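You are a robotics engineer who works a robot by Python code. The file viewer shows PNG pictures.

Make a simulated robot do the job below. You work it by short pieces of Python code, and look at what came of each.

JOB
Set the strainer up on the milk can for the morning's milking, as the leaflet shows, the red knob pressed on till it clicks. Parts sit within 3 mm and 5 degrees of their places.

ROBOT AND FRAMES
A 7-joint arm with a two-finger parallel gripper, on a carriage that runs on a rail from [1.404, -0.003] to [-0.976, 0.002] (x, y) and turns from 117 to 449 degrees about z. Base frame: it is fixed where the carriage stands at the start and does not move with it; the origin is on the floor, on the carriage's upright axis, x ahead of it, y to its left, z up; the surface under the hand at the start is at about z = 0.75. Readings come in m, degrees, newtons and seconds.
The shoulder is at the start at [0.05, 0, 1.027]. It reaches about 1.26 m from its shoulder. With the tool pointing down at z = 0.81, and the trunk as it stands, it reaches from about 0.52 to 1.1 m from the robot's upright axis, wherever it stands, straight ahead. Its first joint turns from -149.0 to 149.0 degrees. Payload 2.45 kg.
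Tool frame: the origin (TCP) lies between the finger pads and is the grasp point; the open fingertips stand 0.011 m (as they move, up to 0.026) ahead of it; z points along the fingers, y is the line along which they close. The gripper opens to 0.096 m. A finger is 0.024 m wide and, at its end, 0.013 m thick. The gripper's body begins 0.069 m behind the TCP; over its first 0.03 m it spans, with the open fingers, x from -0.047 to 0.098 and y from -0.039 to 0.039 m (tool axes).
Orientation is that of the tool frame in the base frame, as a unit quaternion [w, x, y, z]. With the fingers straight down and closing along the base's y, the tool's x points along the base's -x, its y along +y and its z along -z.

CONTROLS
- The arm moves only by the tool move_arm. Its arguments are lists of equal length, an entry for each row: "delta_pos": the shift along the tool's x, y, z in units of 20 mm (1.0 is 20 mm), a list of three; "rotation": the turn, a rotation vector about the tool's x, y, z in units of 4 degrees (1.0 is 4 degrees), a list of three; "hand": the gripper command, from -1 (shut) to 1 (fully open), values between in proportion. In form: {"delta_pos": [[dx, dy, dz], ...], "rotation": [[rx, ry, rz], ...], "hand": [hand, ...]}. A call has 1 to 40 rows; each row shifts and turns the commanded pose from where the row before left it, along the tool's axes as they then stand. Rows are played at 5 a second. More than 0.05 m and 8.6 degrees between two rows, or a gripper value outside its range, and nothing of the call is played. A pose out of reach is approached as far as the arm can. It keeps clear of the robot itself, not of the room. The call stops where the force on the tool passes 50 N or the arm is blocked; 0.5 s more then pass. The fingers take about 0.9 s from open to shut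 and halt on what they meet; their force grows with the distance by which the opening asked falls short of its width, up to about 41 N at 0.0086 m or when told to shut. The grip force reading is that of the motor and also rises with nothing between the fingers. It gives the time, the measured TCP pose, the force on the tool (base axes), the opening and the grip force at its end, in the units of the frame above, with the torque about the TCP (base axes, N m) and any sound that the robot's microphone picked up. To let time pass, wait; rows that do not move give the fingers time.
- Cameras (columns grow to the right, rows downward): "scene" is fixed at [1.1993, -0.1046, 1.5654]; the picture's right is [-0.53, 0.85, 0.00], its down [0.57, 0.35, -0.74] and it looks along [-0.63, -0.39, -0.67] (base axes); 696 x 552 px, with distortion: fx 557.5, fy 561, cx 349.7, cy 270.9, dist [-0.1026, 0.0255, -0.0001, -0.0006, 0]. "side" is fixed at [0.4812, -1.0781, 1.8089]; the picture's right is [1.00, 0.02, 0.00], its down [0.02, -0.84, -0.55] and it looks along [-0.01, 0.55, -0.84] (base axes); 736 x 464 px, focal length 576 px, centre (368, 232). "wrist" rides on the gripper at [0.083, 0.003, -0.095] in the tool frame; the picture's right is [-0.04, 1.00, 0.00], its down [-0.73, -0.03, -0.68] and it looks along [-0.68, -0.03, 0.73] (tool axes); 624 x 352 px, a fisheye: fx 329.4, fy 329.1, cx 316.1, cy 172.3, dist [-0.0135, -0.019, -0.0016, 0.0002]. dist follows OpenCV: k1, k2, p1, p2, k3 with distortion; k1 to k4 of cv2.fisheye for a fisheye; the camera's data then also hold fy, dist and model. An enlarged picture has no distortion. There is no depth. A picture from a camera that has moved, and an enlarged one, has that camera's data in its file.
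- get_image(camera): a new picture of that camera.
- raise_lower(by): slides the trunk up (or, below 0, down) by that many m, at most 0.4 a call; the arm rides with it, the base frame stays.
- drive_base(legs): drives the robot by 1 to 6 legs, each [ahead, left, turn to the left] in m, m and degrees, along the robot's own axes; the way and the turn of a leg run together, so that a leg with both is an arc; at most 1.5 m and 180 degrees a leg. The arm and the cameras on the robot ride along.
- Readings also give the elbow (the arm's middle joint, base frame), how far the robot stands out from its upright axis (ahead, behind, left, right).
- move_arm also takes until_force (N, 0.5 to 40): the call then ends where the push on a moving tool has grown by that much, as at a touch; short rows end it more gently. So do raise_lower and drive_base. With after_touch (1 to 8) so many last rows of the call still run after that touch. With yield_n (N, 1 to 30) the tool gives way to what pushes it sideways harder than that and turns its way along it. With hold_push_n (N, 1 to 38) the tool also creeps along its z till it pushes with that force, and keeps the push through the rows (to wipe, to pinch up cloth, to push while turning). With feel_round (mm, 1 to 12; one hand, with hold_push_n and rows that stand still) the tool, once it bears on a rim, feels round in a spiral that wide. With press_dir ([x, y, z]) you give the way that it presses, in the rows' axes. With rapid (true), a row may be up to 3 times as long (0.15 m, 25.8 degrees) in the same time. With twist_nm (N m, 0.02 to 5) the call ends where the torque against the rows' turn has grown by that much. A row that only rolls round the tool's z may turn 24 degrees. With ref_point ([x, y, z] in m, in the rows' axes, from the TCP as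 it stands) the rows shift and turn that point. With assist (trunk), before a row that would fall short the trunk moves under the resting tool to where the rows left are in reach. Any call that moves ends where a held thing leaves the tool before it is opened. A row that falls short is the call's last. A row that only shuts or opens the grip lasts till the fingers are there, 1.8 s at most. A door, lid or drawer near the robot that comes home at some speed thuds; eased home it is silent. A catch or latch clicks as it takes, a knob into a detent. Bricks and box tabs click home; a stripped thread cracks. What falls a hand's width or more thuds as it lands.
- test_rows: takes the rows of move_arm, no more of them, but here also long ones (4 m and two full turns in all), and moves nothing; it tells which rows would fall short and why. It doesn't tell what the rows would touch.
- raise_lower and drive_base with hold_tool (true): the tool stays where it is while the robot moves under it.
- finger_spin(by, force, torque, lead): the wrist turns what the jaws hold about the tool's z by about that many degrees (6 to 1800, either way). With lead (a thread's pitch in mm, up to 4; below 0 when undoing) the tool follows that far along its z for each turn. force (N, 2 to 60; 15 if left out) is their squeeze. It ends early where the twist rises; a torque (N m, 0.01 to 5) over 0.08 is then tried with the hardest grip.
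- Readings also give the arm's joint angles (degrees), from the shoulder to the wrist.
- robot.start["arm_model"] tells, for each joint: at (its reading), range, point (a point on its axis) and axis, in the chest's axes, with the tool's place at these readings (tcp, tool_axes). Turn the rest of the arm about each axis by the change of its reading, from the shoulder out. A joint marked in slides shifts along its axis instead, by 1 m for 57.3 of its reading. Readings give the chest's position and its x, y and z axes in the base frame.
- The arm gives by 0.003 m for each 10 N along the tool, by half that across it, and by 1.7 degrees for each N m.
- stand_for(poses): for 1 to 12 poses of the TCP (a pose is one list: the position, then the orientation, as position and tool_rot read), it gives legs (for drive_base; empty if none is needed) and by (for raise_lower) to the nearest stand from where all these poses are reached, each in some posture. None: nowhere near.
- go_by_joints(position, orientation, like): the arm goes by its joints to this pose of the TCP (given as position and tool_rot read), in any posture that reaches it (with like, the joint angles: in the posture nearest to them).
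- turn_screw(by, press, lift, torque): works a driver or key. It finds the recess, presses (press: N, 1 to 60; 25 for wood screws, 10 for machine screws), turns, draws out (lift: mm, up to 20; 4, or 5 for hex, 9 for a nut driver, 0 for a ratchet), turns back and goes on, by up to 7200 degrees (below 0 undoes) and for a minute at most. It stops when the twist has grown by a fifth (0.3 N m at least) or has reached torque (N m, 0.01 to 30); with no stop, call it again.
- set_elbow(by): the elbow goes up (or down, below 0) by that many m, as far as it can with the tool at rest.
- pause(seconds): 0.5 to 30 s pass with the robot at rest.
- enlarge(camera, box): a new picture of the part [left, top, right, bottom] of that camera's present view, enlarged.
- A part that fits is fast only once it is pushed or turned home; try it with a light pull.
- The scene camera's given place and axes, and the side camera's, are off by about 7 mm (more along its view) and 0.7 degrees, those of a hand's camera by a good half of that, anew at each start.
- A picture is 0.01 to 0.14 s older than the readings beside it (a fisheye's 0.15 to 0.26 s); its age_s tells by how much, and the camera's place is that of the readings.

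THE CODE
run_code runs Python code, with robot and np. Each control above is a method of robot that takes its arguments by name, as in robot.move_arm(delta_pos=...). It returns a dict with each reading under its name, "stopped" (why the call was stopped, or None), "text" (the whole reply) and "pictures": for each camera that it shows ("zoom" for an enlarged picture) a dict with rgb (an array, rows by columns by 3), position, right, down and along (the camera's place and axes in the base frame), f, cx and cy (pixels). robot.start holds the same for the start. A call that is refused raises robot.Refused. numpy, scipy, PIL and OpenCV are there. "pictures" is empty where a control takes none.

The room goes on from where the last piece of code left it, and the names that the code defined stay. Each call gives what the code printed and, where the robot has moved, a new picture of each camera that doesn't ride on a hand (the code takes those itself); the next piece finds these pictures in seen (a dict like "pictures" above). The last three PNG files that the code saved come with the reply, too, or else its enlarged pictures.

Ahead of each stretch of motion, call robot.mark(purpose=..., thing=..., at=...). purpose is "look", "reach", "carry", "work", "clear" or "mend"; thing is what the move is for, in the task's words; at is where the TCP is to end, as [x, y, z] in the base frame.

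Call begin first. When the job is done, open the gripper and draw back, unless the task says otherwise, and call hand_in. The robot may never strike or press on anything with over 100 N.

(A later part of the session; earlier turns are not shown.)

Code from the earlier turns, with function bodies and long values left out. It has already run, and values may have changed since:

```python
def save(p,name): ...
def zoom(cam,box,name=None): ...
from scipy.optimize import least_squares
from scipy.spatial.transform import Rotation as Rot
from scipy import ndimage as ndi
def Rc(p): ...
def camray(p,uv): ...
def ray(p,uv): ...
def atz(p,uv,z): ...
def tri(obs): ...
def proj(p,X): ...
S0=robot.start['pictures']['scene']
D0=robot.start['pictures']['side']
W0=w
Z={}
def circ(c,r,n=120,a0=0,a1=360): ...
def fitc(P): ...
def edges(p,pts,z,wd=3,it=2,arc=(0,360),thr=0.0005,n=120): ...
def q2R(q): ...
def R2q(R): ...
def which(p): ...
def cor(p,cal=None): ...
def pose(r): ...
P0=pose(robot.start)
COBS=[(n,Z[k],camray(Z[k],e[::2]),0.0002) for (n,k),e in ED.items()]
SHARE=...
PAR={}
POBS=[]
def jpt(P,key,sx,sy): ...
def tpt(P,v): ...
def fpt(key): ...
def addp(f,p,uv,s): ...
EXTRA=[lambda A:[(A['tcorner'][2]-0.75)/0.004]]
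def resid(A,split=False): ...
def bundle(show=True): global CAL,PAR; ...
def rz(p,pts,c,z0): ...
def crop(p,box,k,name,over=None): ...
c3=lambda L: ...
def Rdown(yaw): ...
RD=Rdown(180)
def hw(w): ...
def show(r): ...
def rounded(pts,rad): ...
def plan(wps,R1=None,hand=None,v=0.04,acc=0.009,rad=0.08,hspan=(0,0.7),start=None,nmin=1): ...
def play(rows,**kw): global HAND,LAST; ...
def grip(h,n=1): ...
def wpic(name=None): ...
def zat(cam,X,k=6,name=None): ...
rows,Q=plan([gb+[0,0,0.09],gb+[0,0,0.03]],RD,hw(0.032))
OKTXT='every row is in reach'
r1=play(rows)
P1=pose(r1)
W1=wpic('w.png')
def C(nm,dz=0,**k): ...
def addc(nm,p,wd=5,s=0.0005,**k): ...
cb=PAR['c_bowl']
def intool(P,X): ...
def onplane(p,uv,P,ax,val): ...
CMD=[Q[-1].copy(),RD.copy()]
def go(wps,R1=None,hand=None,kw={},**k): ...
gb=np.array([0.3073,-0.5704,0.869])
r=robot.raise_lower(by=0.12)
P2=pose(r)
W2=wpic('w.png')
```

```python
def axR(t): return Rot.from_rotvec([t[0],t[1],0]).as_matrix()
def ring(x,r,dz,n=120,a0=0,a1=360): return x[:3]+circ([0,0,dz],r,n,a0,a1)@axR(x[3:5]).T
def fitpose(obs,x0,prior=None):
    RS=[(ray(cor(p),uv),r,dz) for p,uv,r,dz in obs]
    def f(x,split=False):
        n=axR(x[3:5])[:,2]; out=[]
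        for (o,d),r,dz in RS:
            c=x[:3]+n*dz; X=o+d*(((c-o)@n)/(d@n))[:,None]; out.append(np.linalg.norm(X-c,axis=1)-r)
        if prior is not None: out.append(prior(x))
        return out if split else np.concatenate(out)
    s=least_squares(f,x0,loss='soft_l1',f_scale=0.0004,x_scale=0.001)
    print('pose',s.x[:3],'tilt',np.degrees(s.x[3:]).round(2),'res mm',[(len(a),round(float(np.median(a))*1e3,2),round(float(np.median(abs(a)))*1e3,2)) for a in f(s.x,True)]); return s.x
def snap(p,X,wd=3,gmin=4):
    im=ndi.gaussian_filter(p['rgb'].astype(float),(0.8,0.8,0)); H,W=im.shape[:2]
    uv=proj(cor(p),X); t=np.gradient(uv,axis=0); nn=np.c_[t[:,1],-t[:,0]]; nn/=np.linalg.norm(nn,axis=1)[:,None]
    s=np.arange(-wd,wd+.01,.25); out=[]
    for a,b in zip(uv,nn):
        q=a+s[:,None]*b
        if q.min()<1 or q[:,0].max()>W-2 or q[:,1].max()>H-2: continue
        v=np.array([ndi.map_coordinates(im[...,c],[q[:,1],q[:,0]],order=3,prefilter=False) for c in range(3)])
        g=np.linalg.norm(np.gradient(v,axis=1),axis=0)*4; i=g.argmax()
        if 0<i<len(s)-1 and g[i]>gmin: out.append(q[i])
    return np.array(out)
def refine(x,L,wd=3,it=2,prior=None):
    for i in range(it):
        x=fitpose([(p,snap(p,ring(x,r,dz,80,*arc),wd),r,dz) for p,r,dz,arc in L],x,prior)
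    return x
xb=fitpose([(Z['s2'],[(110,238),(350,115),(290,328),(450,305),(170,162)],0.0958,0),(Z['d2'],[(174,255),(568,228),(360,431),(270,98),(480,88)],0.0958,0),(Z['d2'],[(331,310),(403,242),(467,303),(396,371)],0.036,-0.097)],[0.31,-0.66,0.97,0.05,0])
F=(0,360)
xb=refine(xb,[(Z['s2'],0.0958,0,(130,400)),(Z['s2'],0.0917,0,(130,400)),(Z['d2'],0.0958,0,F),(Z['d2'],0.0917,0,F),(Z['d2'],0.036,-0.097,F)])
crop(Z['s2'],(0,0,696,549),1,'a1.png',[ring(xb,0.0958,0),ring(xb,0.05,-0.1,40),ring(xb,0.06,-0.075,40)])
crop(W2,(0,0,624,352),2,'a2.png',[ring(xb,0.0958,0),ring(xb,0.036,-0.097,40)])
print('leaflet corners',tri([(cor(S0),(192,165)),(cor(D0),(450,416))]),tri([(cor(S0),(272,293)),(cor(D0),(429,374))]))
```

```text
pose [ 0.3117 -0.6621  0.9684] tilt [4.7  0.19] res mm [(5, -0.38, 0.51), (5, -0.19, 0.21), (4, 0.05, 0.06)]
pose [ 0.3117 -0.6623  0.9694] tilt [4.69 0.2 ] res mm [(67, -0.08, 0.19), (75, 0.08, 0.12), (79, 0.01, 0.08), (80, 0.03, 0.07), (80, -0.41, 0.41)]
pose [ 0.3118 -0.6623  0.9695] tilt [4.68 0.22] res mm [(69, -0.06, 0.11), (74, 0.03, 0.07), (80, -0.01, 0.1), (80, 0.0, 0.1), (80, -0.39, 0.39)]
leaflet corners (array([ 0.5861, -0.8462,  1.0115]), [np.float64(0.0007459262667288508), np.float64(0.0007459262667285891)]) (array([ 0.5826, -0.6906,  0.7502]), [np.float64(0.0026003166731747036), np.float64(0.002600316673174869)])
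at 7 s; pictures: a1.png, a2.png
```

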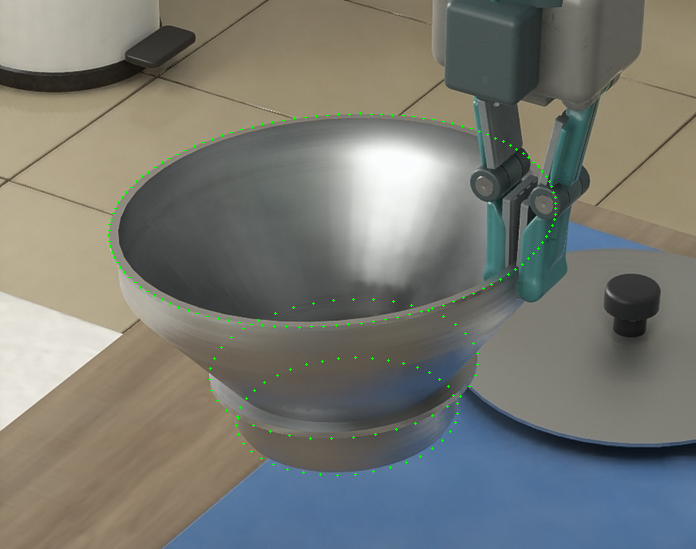

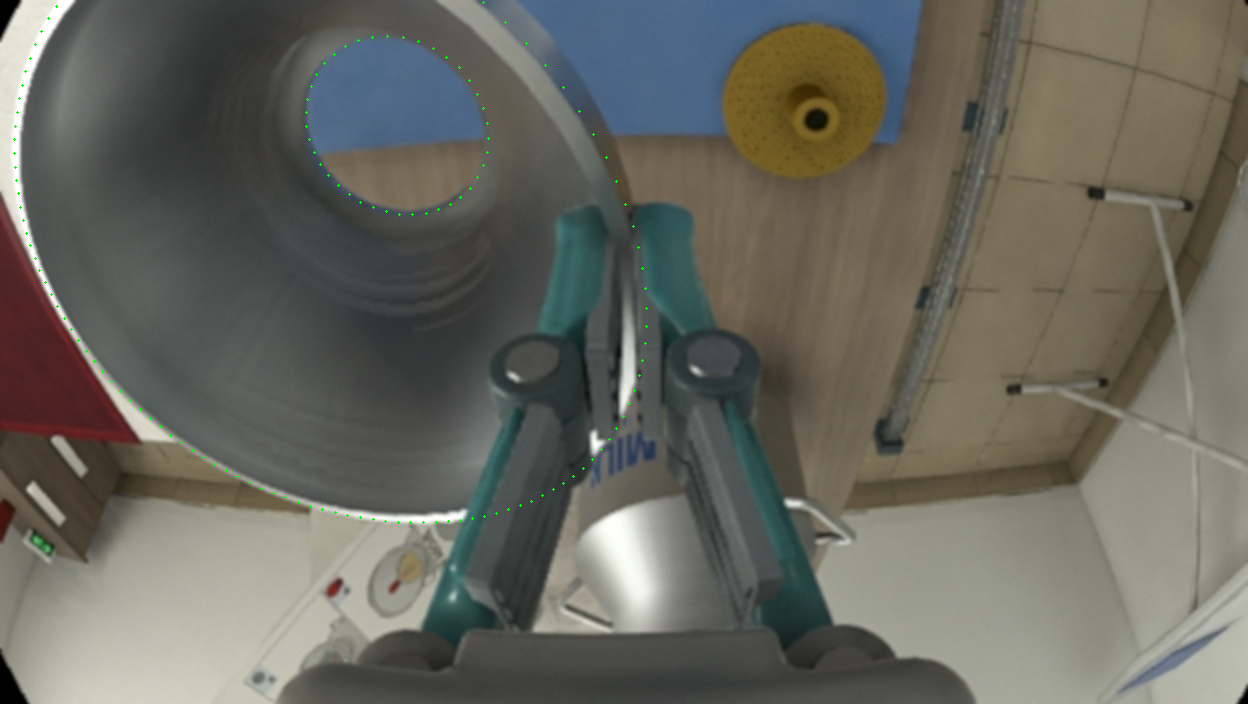

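```python
BT=intool(P2,xb[:3]); BN=axR(xb[3:])[:,2]@P2[1]
r=robot.drive_base(legs=[[0.17,0,0]]); LAST=r; show(r); print(r['robot x, y, heading'],r['chest position'],r['chest axes'])
P3=pose(r); CMD[0]=P3[0].copy()
W3=wpic()
x=xb.copy(); x[:3]+=P3[0]-P2[0]
crop(W3,(0,0,624,352),2,'a2.png',[ring(x,0.0958,0),ring(x,0.036,-0.097,40),C('can_in',n=40)])
```

```text
t 9.2 pos [ 0.4809 -0.5695  0.9876] tilt(deg, base) [-0.11  0.11  0.11] F [0.8, 0.8, -2.2] M [0.21, 0.02, -0.01] w 0.0023 gf 37.7 stop None J [65.6, 95.5, 4.8, 4.8, -0.1, -95.4, -65.6]
[0.1697, -0.0026, 0.1] [0.1713, -0.0013, 1.1451] [[1.0, 0.0022, -0.0004], [-0.0022, 1.0, 0.0001], [0.0004, -0.0001, 1.0]]
at 9 s; pictures: scene, side, a2.png
```

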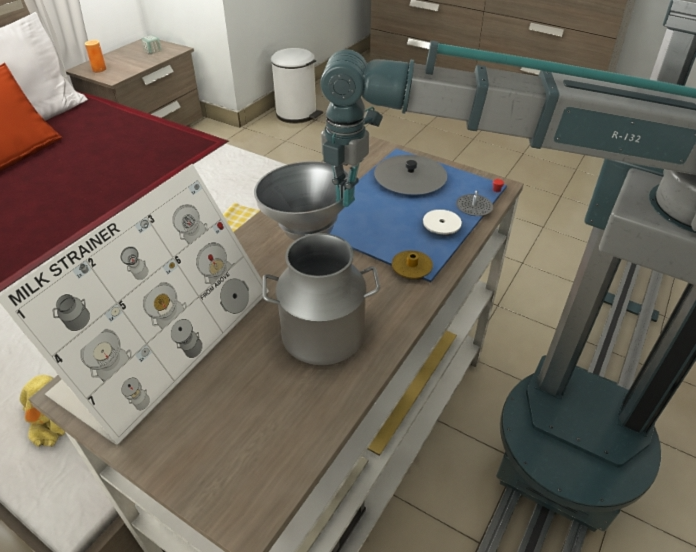

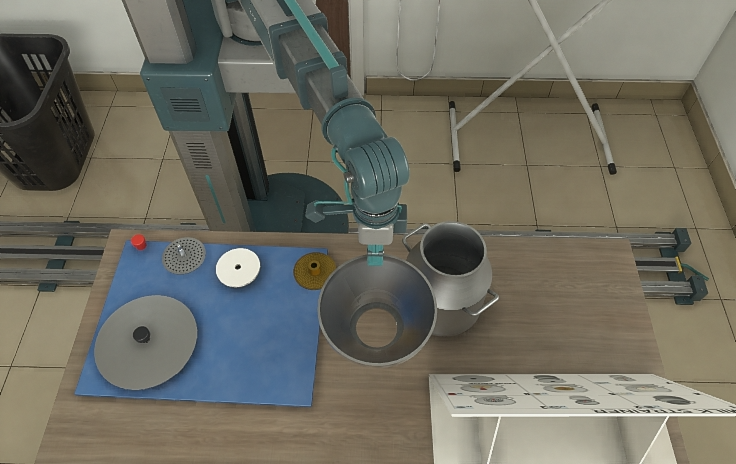

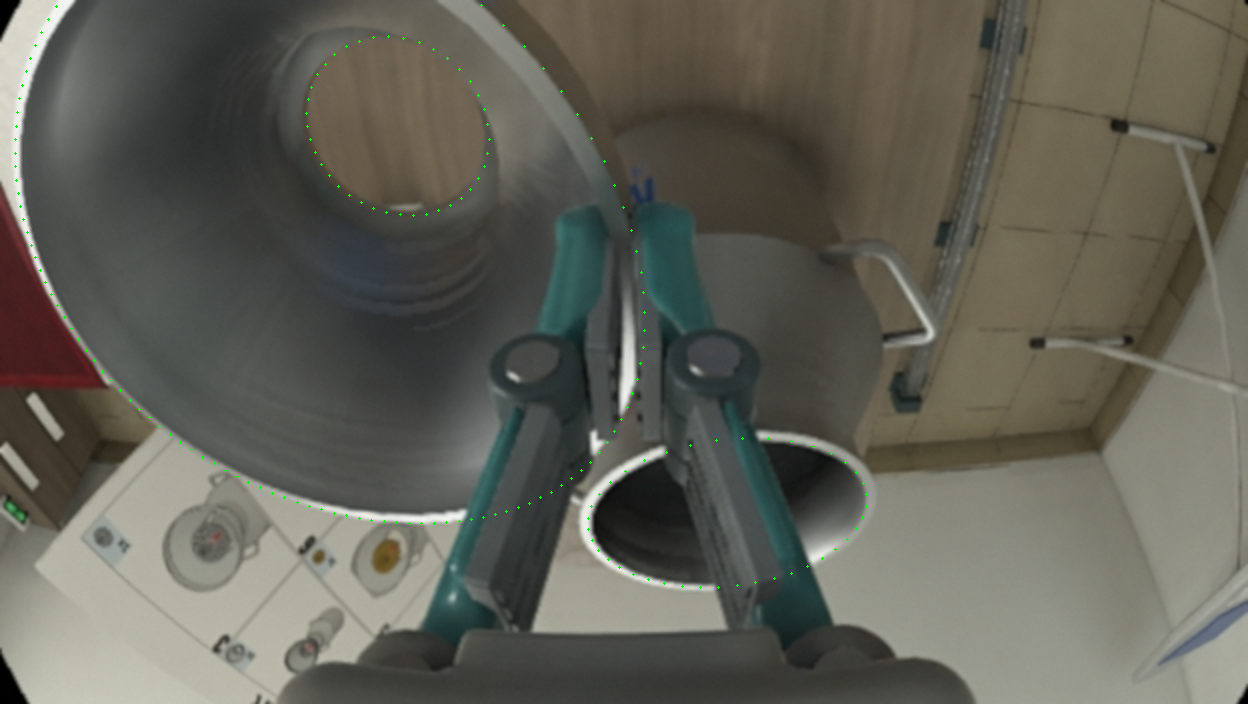

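```python
cc=PAR['c_can'].copy()
Rfix=axR(xb[3:]).T
RB=Rfix@RD
off=Rfix@(xb[:3]-np.array([0.3078,-0.5700,0.9872]))
tg=np.array([cc[0],cc[1],1.062])-off
print(tg)
a=CMD[0]+(tg-CMD[0])*0.12; a[2]=tg[2]+0.03
r=go([a,tg+[0,0,0.03],tg],RB,v=0.028,acc=0.007,rad=[0.07,0.04])
P4=pose(r)
Z['s4']=zat('scene',[cc[0],cc[1],1.015],3.3,'a1.png'); Z['d4']=zat('side',[cc[0],cc[1],1.04],3.2,'a2.png'); W4=wpic('w.png')
x=np.array([cc[0],cc[1],1.062,0,0])
L=[(Z['s4'],0.0958,0,(130,400)),(Z['s4'],0.0917,0,(130,400)),(Z['d4'],0.0958,0,F),(Z['d4'],0.0917,0,F),(Z['d4'],0.0357,-0.097,(0,180)),(Z['s4'],0.05,-0.0992,(-30,100))]
x4=refine(x,L,wd=4,it=3)
print('spigot',x4[:3]+axR(x4[3:])[:,2]*-0.1-cc)
```

```text
[ 0.612  -0.4431  1.0721]
14 rows
t 12.8 pos [ 0.6103 -0.4443  1.0713] tilt(deg, base) [-4.36  0.11  0.  ] F [0.4, 0.2, -3.2] M [0.23, -0.02, 0.01] w 0.0023 gf 37.1 stop None J [47.7, 103.9, 3.8, 3.8, -3.2, -100.6, -48.2]
  | joints allow a turn about the tool's z of: [220.0, -120.0]
pose [ 0.6147 -0.5377  1.0615] tilt [0.31 0.38] res mm [(50, -0.11, 0.6), (66, -0.12, 0.16), (46, -0.4, 0.45), (44, -0.19, 0.22), (79, 0.05, 0.08), (74, -0.95, 0.95)]
pose [ 0.6145 -0.5381  1.0613] tilt [0.42 0.31] res mm [(56, -0.21, 0.56), (67, -0.09, 0.23), (75, -0.24, 0.33), (76, -0.28, 0.28), (80, 0.2, 0.21), (80, -0.99, 0.99)]
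pose [ 0.6144 -0.5381  1.0614] tilt [0.46 0.27] res mm [(48, -0.22, 0.44), (65, -0.12, 0.31), (74, -0.27, 0.35), (76, -0.31, 0.31), (80, 0.15, 0.19), (80, -0.95, 0.95)]
spigot [-0.002  -0.0008  0.0112]
at 13 s; pictures: scene, side, a1.png, a2.png, w.png
```

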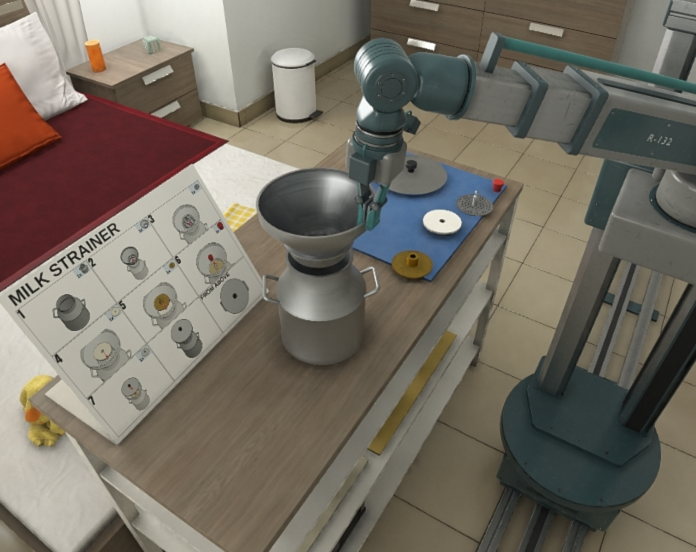

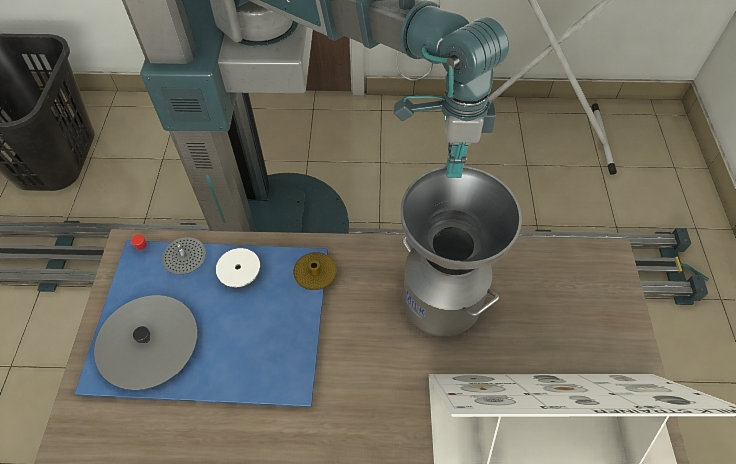

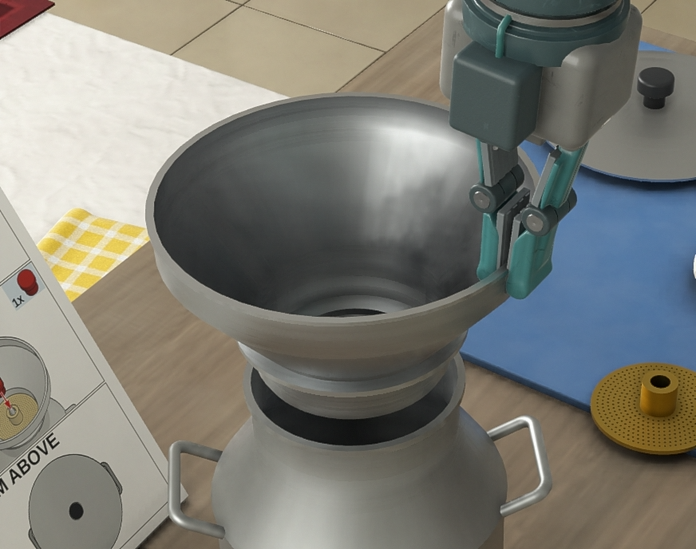

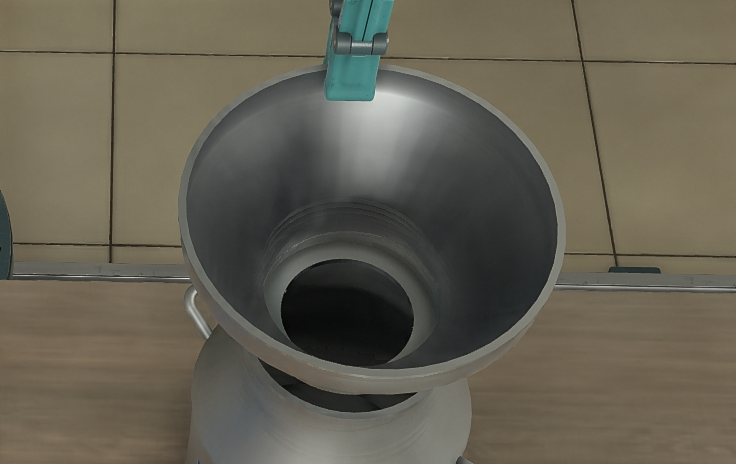

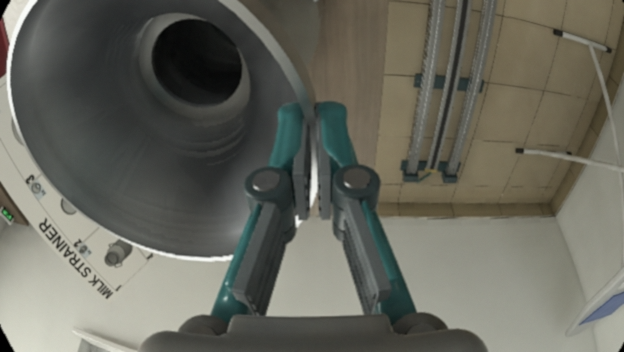

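```python
CMD[0]=np.array([0.6104,-0.4443,1.0718])
t1=CMD[0]+[0.0018,0.0012,-0.009]; t2=t1+[0,0,-0.0295]
RB2=Rot.from_rotvec(np.radians([-0.35,-0.2,0])).as_matrix()@RB
robot.mark(purpose='carry',thing='strainer bowl',at=t2.tolist())
r=go([t1,t2],RB2,v=0.005,acc=0.0015,rad=0.004,kw=dict(until_force=4))
P5=pose(r)
Z['s5']=zat('scene',[cc[0],cc[1],0.99],3.3,'a1.png'); Z['d5']=zat('side',[cc[0],cc[1],1.01],3.2,'a2.png')
L=[(Z['s5'],0.0955,0,(130,400)),(Z['s5'],0.0915,0,(130,400)),(Z['d5'],0.0955,0,F),(Z['d5'],0.0915,0,F),(Z['d5'],0.0357,-0.097,(0,180))]
x5=refine(np.array([cc[0],cc[1],1.025,0,0]),L,wd=4,it=3)
```

```text
11 rows
t 15.3 pos [ 0.612  -0.4416  1.035 ] tilt(deg, base) [-5.16 -0.46  0.  ] F [0.3, 0.2, 1.1] M [0.14, 0.0, -0.02] w 0.0023 gf 37.6 stop None J [47.4, 100.4, 3.5, 3.5, -3.2, -96.4, -47.7]
  | joints allow a turn about the tool's z of: [220.0, -120.0]
pose [ 0.6163 -0.5364  1.0259] tilt [-0.21 -0.18] res mm [(62, 0.28, 0.93), (72, 0.13, 0.19), (63, 0.09, 0.18), (76, -0.11, 0.21), (80, 0.13, 0.13)]
pose [ 0.6163 -0.5365  1.0261] tilt [-0.23 -0.13] res mm [(48, 0.29, 0.45), (72, 0.07, 0.13), (77, 0.08, 0.17), (76, -0.14, 0.17), (80, 0.2, 0.2)]
pose [ 0.6163 -0.5365  1.0261] tilt [-0.22 -0.14] res mm [(44, 0.33, 0.38), (71, 0.01, 0.13), (77, 0.12, 0.16), (76, -0.15, 0.18), (80, 0.16, 0.16)]
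at 15 s; pictures: scene, side, a1.png, a2.png
```

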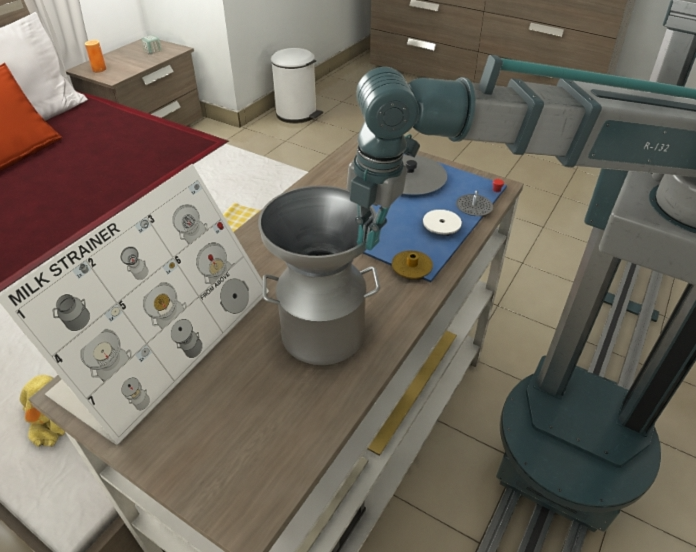

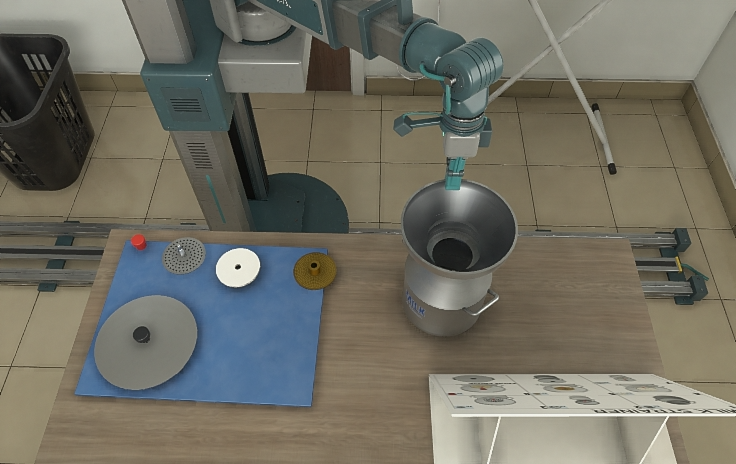

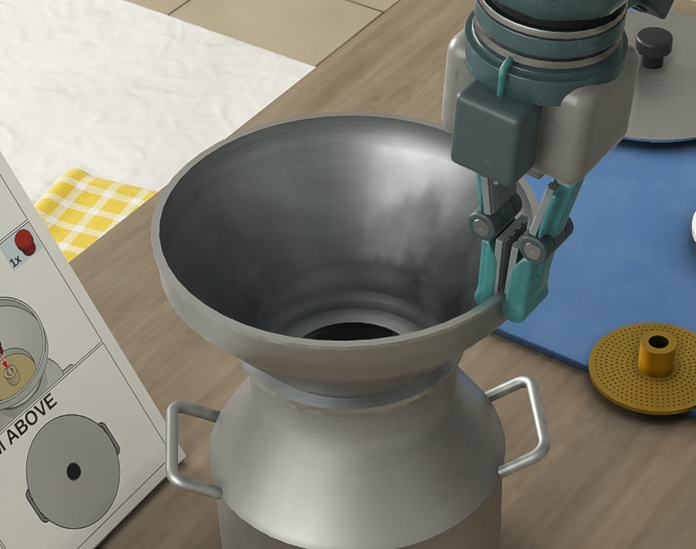

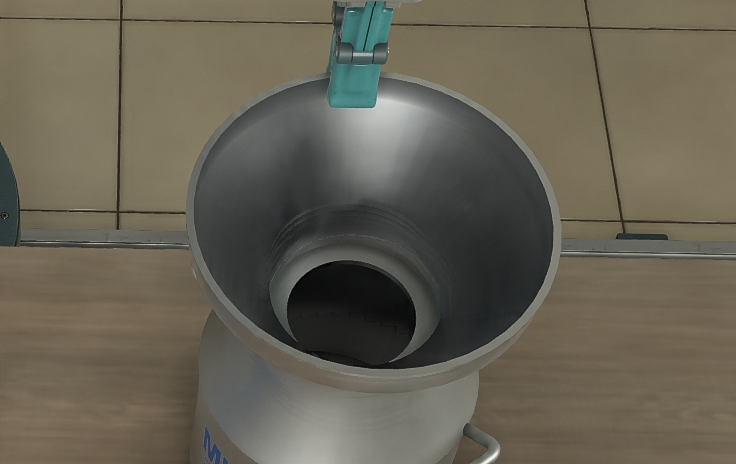

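```python
pd=PAR['c_pdisc'].copy()
gp=np.array([pd[0],pd[1],0.7925])
CMD[0]=np.array([0.6121,-0.4426,1.034])
robot.mark(purpose='clear',thing='strainer bowl',at=CMD[0].tolist())
r=grip(hw(0.032))
robot.mark(purpose='reach',thing='perforated disc with pin',at=gp.tolist())
CMD[0]=(CMD[0]+pose(r)[0])/2
r=go([CMD[0]+[0,0,0.075],[0.26,-0.485,0.99],gp+[0,0,0.10],gp+[0,0,0.045]],RD,rad=[0.05,0.15,0.05],v=0.042)
P6=pose(r); W6=wpic()
crop(W6,(0,0,624,352),2,'w.png',[C('pdisc',n=40),C('fil',n=40),C('lid',n=60)])
Z['w6']=zoom('wrist',[220,0,400,160],'a1.png'); Z['s6']=zat('scene',gp+[0,0,0.02],6,'a2.png')
print(W6['position']+[0.083,-0.003,-0.095])
```

```text
t 16.3 pos [ 0.6113 -0.441   1.0336] tilt(deg, base) [-5.16 -0.46  0.  ] F [0.3, -0.1, 0.3] M [-0.01, -0.01, 0.0] w 0.032 gf 0.1 stop None J [47.4, 100.3, 3.5, 3.5, -3.2, -96.2, -47.7]
  | mean force: [0.3, 0.22, 0.78]
  | joints allow a turn about the tool's z of: [220.0, -120.0]
21 rows
t 21.0 pos [ 0.0721 -0.4475  0.8368] tilt(deg, base) [-0.46  0.    0.23] F [0.3, -0.2, 0.5] M [0.01, 0.0, 0.0] w 0.032 gf 0.0 stop None J [108.7, 79.1, 0.5, 0.5, 0.1, -78.7, -108.9]
  | joints allow a turn about the tool's z of: [280.0, -60.0]
[ 0.0738 -0.446   0.8379]
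at 21 s; pictures: scene, side, w.png, a1.png, a2.png
```

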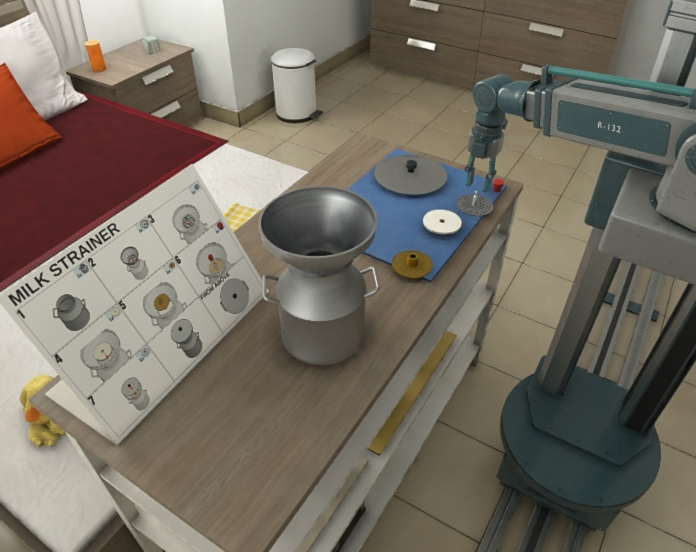

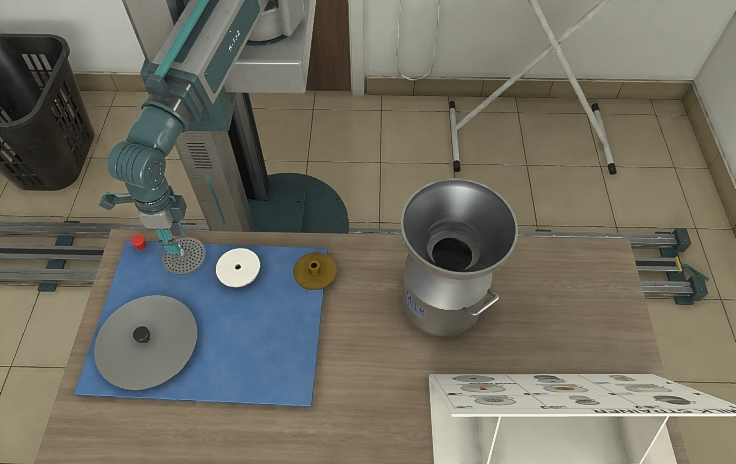

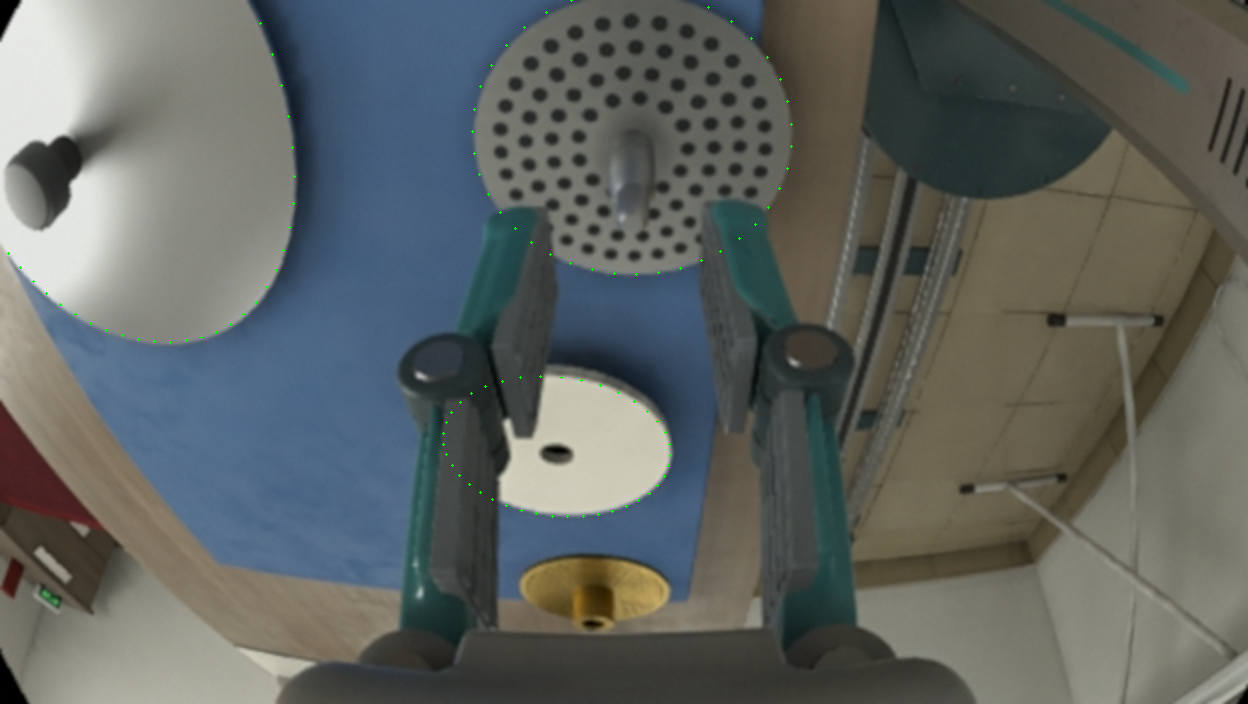

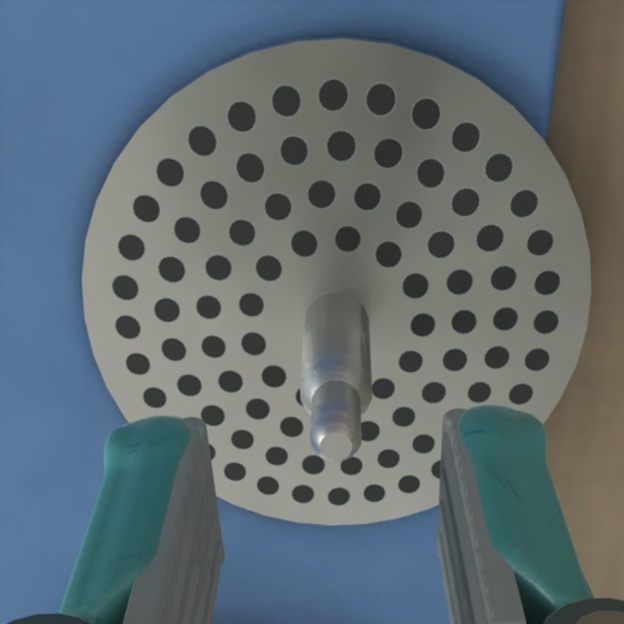

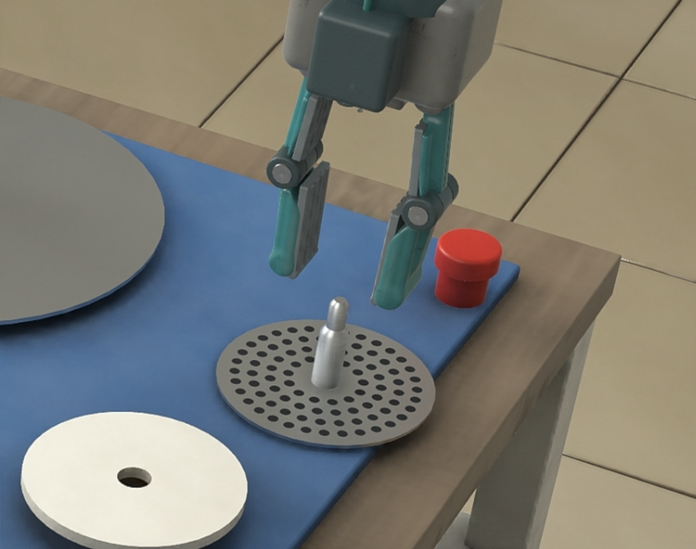

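```python
Z['s7']=zat('scene',[cc[0],cc[1],1.01],4.5,'a1.png'); Z['d7']=zat('side',[cc[0],cc[1],1.02],4.2,'a2.png')
L=[(Z['s7'],0.0955,0,F),(Z['s7'],0.0915,0,F),(Z['d7'],0.0955,0,F),(Z['d7'],0.0915,0,F),(Z['d7'],0.0358,-0.097,(0,180)),(Z['s7'],0.0358,-0.097,(180,250))]
x7=refine(np.array([cc[0],cc[1],1.026,0,0]),L,wd=4,it=3,prior=lambda x:x[3:]*10)
addc('pdisc',Z['w6'],s=0.001,wd=6)
addp(jpt(P6,'j1',-1,-1),Z['s6'],(282,173),0.0008); addp(jpt(P6,'j1',-1,1),Z['s6'],(418,213.5),0.0008)
bundle(False); print(PAR['c_pdisc'],PAR['c_fil'],PAR['c_can'],[round(float(np.linalg.norm(r)),1) for r in resid(PAR,True)][-6:])
CMD[1]=Rot.from_rotvec(np.radians([-0.35,0,0.1])).as_matrix()@RD
CMD[0]=np.array([0.0725,-0.4467,0.8373])
r=go([gp],RD,acc=0.006,v=0.015)
if not r['stopped'] and abs(r['contact_force'][2])<4:
    r=grip(-1)
wpic('w.png')
```

```text
pose [ 0.6164 -0.5362  1.0256] tilt [0. 0.] res mm [(60, -0.05, 0.4), (80, 0.15, 0.44), (80, 0.16, 0.18), (80, 0.1, 0.13), (80, 0.33, 0.33), (80, 0.6, 0.6), (2, 0.12, 0.12)]
pose [ 0.6164 -0.5362  1.0255] tilt [-0.  0.] res mm [(74, 0.2, 0.39), (80, 0.11, 0.37), (79, 0.18, 0.18), (80, 0.12, 0.12), (80, 0.35, 0.35), (80, 0.7, 0.7), (2, 0.16, 0.18)]
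pose [ 0.6164 -0.5362  1.0255] tilt [-0.  0.] res mm [(74, 0.18, 0.44), (80, 0.09, 0.36), (79, 0.19, 0.19), (80, 0.1, 0.13), (80, 0.35, 0.35), (80, 0.74, 0.74), (2, 0.16, 0.18)]
pdisc 99 [ 0.0732 -0.4457  0.0457] 0.07
cost 33.52437438262531
[ 0.073  -0.4462  0.7611] [ 0.1959 -0.4798  0.7752] [ 0.6157 -0.5366  0.9504] [0.7, 0.8, 1.1, 1.4, 0.3, 0.1]
6 rows
t 22.7 pos [ 0.072  -0.4463  0.794 ] tilt(deg, base) [0.   0.34 0.23] F [0.1, 0.7, -0.4] M [-0.02, 0.0, 0.02] w 0.032 gf 0.0 stop None J [108.5, 74.0, 0.8, 0.8, -0.3, -74.0, -108.6]
  | joints allow a turn about the tool's z of: [280.0, -60.0]
t 23.7 pos [ 0.0719 -0.4463  0.7937] tilt(deg, base) [ 0.    0.23 -0.11] F [0.2, 0.3, 0.6] M [-0.01, -0.01, 0.0] w 0.0123 gf 40.8 stop None J [108.5, 74.0, 0.8, 0.8, -0.3, -73.9, -108.1]
  | mean force: [-0.25, 0.09, -0.15]
  | joints allow a turn about the tool's z of: [280.0, -60.0]
at 24 s; pictures: scene, side, a1.png, a2.png, w.png
```

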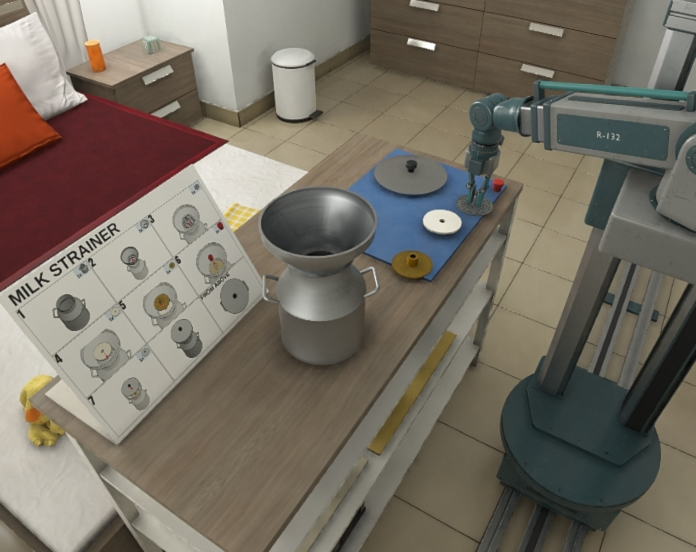

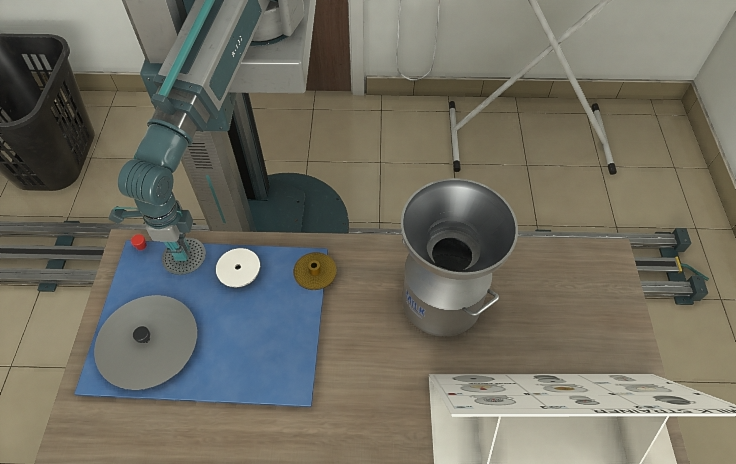

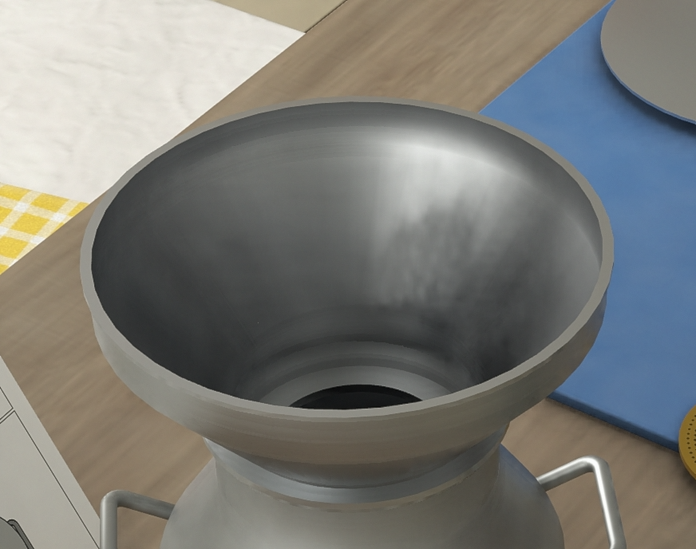

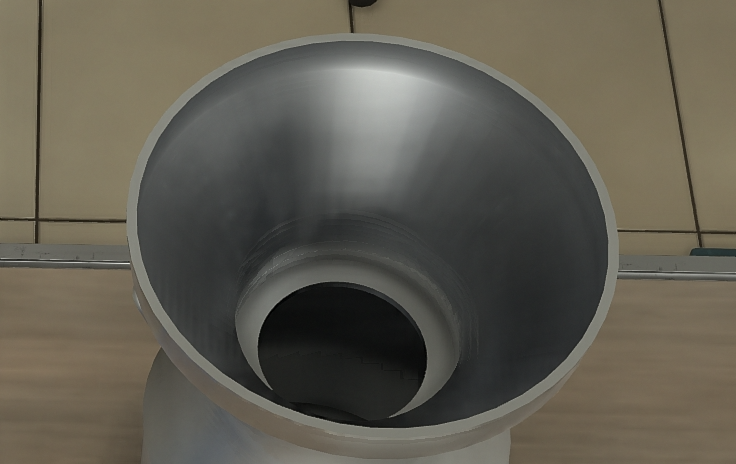

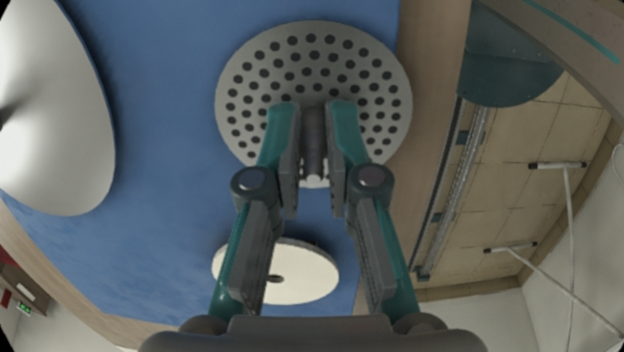

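```python
B=np.array([0.6162,-0.5363,1.0256])
def Bz(z,d=(0,0)): return np.array([B[0]+d[0],B[1]+d[1],z])
def clear(Q,drop,r):
    d=np.linalg.norm(Q[:,:2]-B[:2],axis=1); k=(d<0.096+r+0.015)&(d>0.0915-r-0.015); return (Q[k,2]-drop-B[2]).min()
wp=[gp+[0,-0.004,0.08],[0.25,-0.495,1.04],[0.45,-0.52,1.125],Bz(1.125,(-0.0008,0)),Bz(0.995,(-0.0008,0))]
rad=[0.05,0.12,0.1,0.07]
print(clear(rounded([CMD[0]]+wp,rad),0.036,0.046))
robot.mark(purpose='carry',thing='perforated disc with pin',at=Bz(0.9635).tolist())
r=go(wp,RD,rad=rad,v=0.038,acc=0.007)
P8=pose(r); W8=wpic(); print(W8['position']+[0.083,-0.003,-0.095])
Z['s8']=zat('scene',Bz(1.01),4.5,'a1.png'); Z['d8']=zat('side',Bz(1.02),4.2,'a2.png'); Z['w8']=zoom('wrist',[190,0,440,210],'w.png')
```

```text
0.05507657550535083
27 rows
t 29.6 pos [ 0.6152 -0.5377  0.9949] tilt(deg, base) [ 0.34  0.11 -0.11] F [0.0, -0.1, 0.4] M [0.01, -0.01, -0.02] w 0.0123 gf 41.0 stop None J [53.8, 95.7, 6.0, 6.0, 0.1, -96.0, -53.6]
  | joints allow a turn about the tool's z of: [220.0, -110.0]
[ 0.6162 -0.5375  0.9957]
at 30 s; pictures: scene, side, a1.png, a2.png, w.png
```

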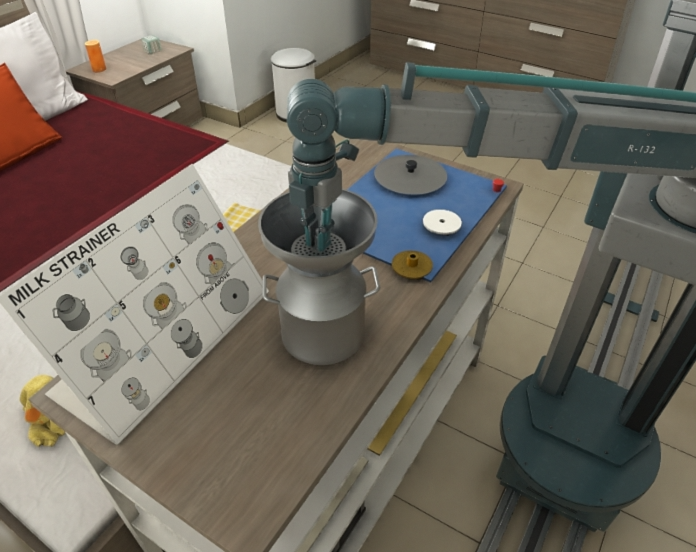

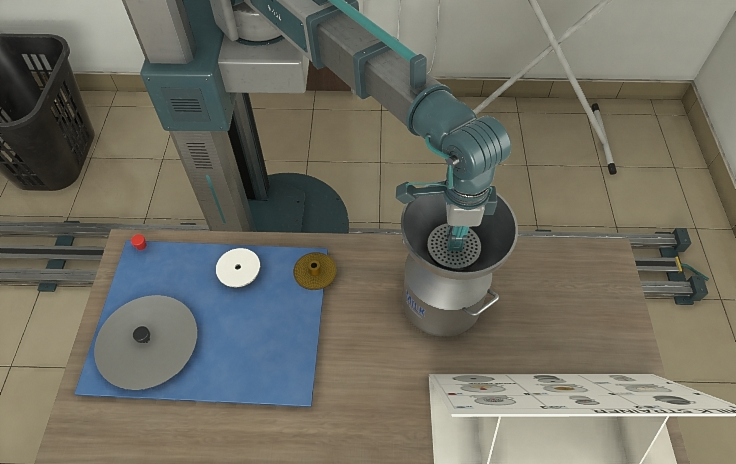

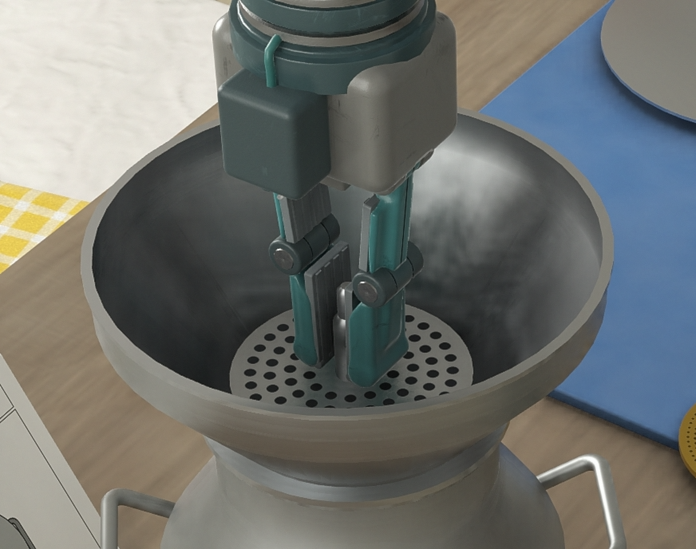

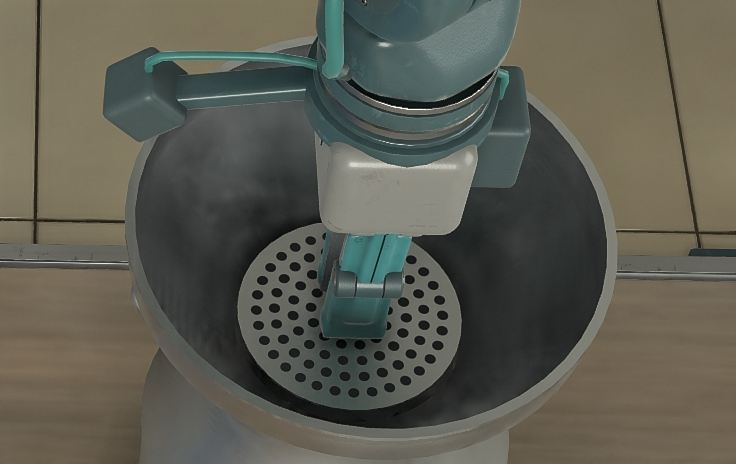

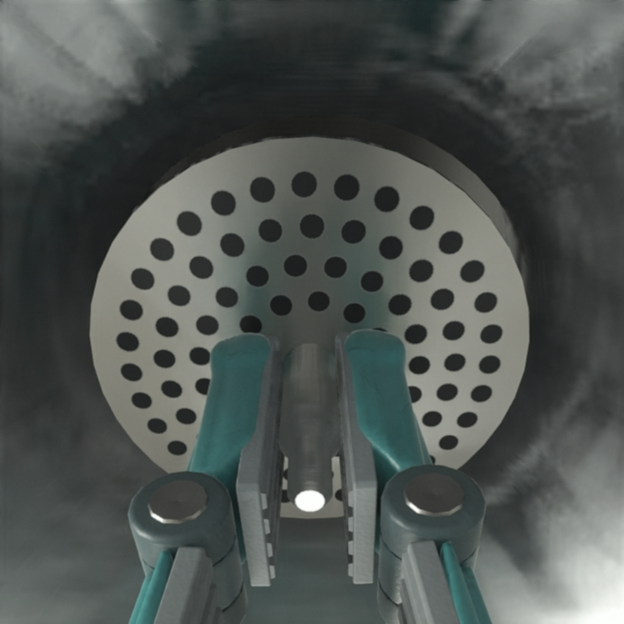

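```python
L=[(Z['s7'],0.0957,0,F),(Z['s7'],0.0916,0,F),(Z['d7'],0.0957,0,F),(Z['d7'],0.0916,0,F),(Z['d7'],0.0358,-0.0963,(0,180)),(Z['s7'],0.0358,-0.0963,(180,250))]
x7=refine(x7,L,wd=3,it=1,prior=lambda x:x[3:]*10)
L=[(Z['s8'],0.0459,0,(110,180)),(Z['s8'],0.0459,0,(250,320)),(Z['d8'],0.0459,0,(110,410)),(Z['w8'],0.0459,0,(55,305))]
x8=refine(np.array([0.616,-0.537,0.963,0,0]),L,wd=6,it=3)
x8b=refine(x8,L[:3],wd=3,it=1)
print(x8[:3]-x7[:3])
```

```text
pose [ 0.6161 -0.5362  1.0254] tilt [-0.  0.] res mm [(74, -0.11, 0.19), (80, -0.09, 0.12), (79, -0.14, 0.16), (80, -0.14, 0.14), (80, 0.12, 0.12), (80, 0.27, 0.27), (2, 0.03, 0.05)]
pose [ 0.6156 -0.5378  0.9636] tilt [ 0.23 -0.36] res mm [(76, -0.1, 0.1), (80, 0.09, 0.09), (80, 0.07, 0.15), (80, -0.16, 0.35)]
pose [ 0.6156 -0.5378  0.9636] tilt [ 0.23 -0.32] res mm [(78, -0.1, 0.1), (80, 0.1, 0.1), (80, 0.05, 0.13), (80, -0.11, 0.34)]
pose [ 0.6156 -0.5378  0.9636] tilt [ 0.23 -0.34] res mm [(78, -0.11, 0.11), (80, 0.11, 0.11), (80, 0.01, 0.12), (80, -0.11, 0.34)]
pose [ 0.6155 -0.538   0.9635] tilt [ 0.09 -0.23] res mm [(78, -0.04, 0.05), (80, -0.0, 0.03), (80, -0.04, 0.09)]
[-0.0005 -0.0016 -0.0618]
at 30 s; pictures: none, as the robot has not moved
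```

```python
B=x7[:3].copy()
t1=CMD[0]+[0.0005,0.0015,-0.007]; t2=t1+[0,0,-0.026]
robot.mark(purpose='carry',thing='perforated disc with pin',at=t2.tolist())
r=go([t1,t2],RD,v=0.005,acc=0.0015,rad=0.003,kw=dict(until_force=3.5))
P9=pose(r)
Z['d9']=zat('side',Bz(1.0),4.2,'a2.png'); Z['s9']=zat('scene',Bz(1.01),4.5,'a1.png'); Z['w9']=zoom('wrist',[190,0,440,210],'w.png')
x9=refine(np.r_[Bz(0.932),0,0],[(Z['d9'],0.0459,0,(120,200)),(Z['d9'],0.0459,0,(-40,40)),(Z['w9'],0.0459,0,(55,305))],wd=5,it=2,prior=lambda x:x[3:]*1)
```

```text
10 rows
t 32.2 pos [ 0.6173 -0.5358  0.9642] tilt(deg, base) [0.23 0.11 0.  ] F [0.1, -0.2, 0.3] M [-0.01, -0.03, 0.05] w 0.0123 gf 40.4 stop stopped in row 10: the force on the tool changed by as much as was asked; the commanded pose now lies on the row's line, as far along as the tool got J [53.7, 93.1, 5.9, 5.9, 0.1, -93.3, -53.4]
  | joints allow a turn about the tool's z of: [220.0, -110.0]
  | stopped in row 10: the force on the tool changed by as much as was asked; the commanded pose now lies on the row's line, as far along as the tool got
pose [ 0.6163 -0.536   0.9315] tilt [-0. -0.] res mm [(58, -0.06, 0.07), (64, 0.01, 0.06), (22, -0.08, 0.41), (2, -0.01, 0.01)]
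pose [ 0.6164 -0.5357  0.9312] tilt [-0. -0.] res mm [(58, -0.08, 0.09), (63, -0.03, 0.04), (25, -0.1, 0.34), (2, -0.02, 0.02)]
at 32 s; pictures: scene, side, a2.png, a1.png, w.png
```

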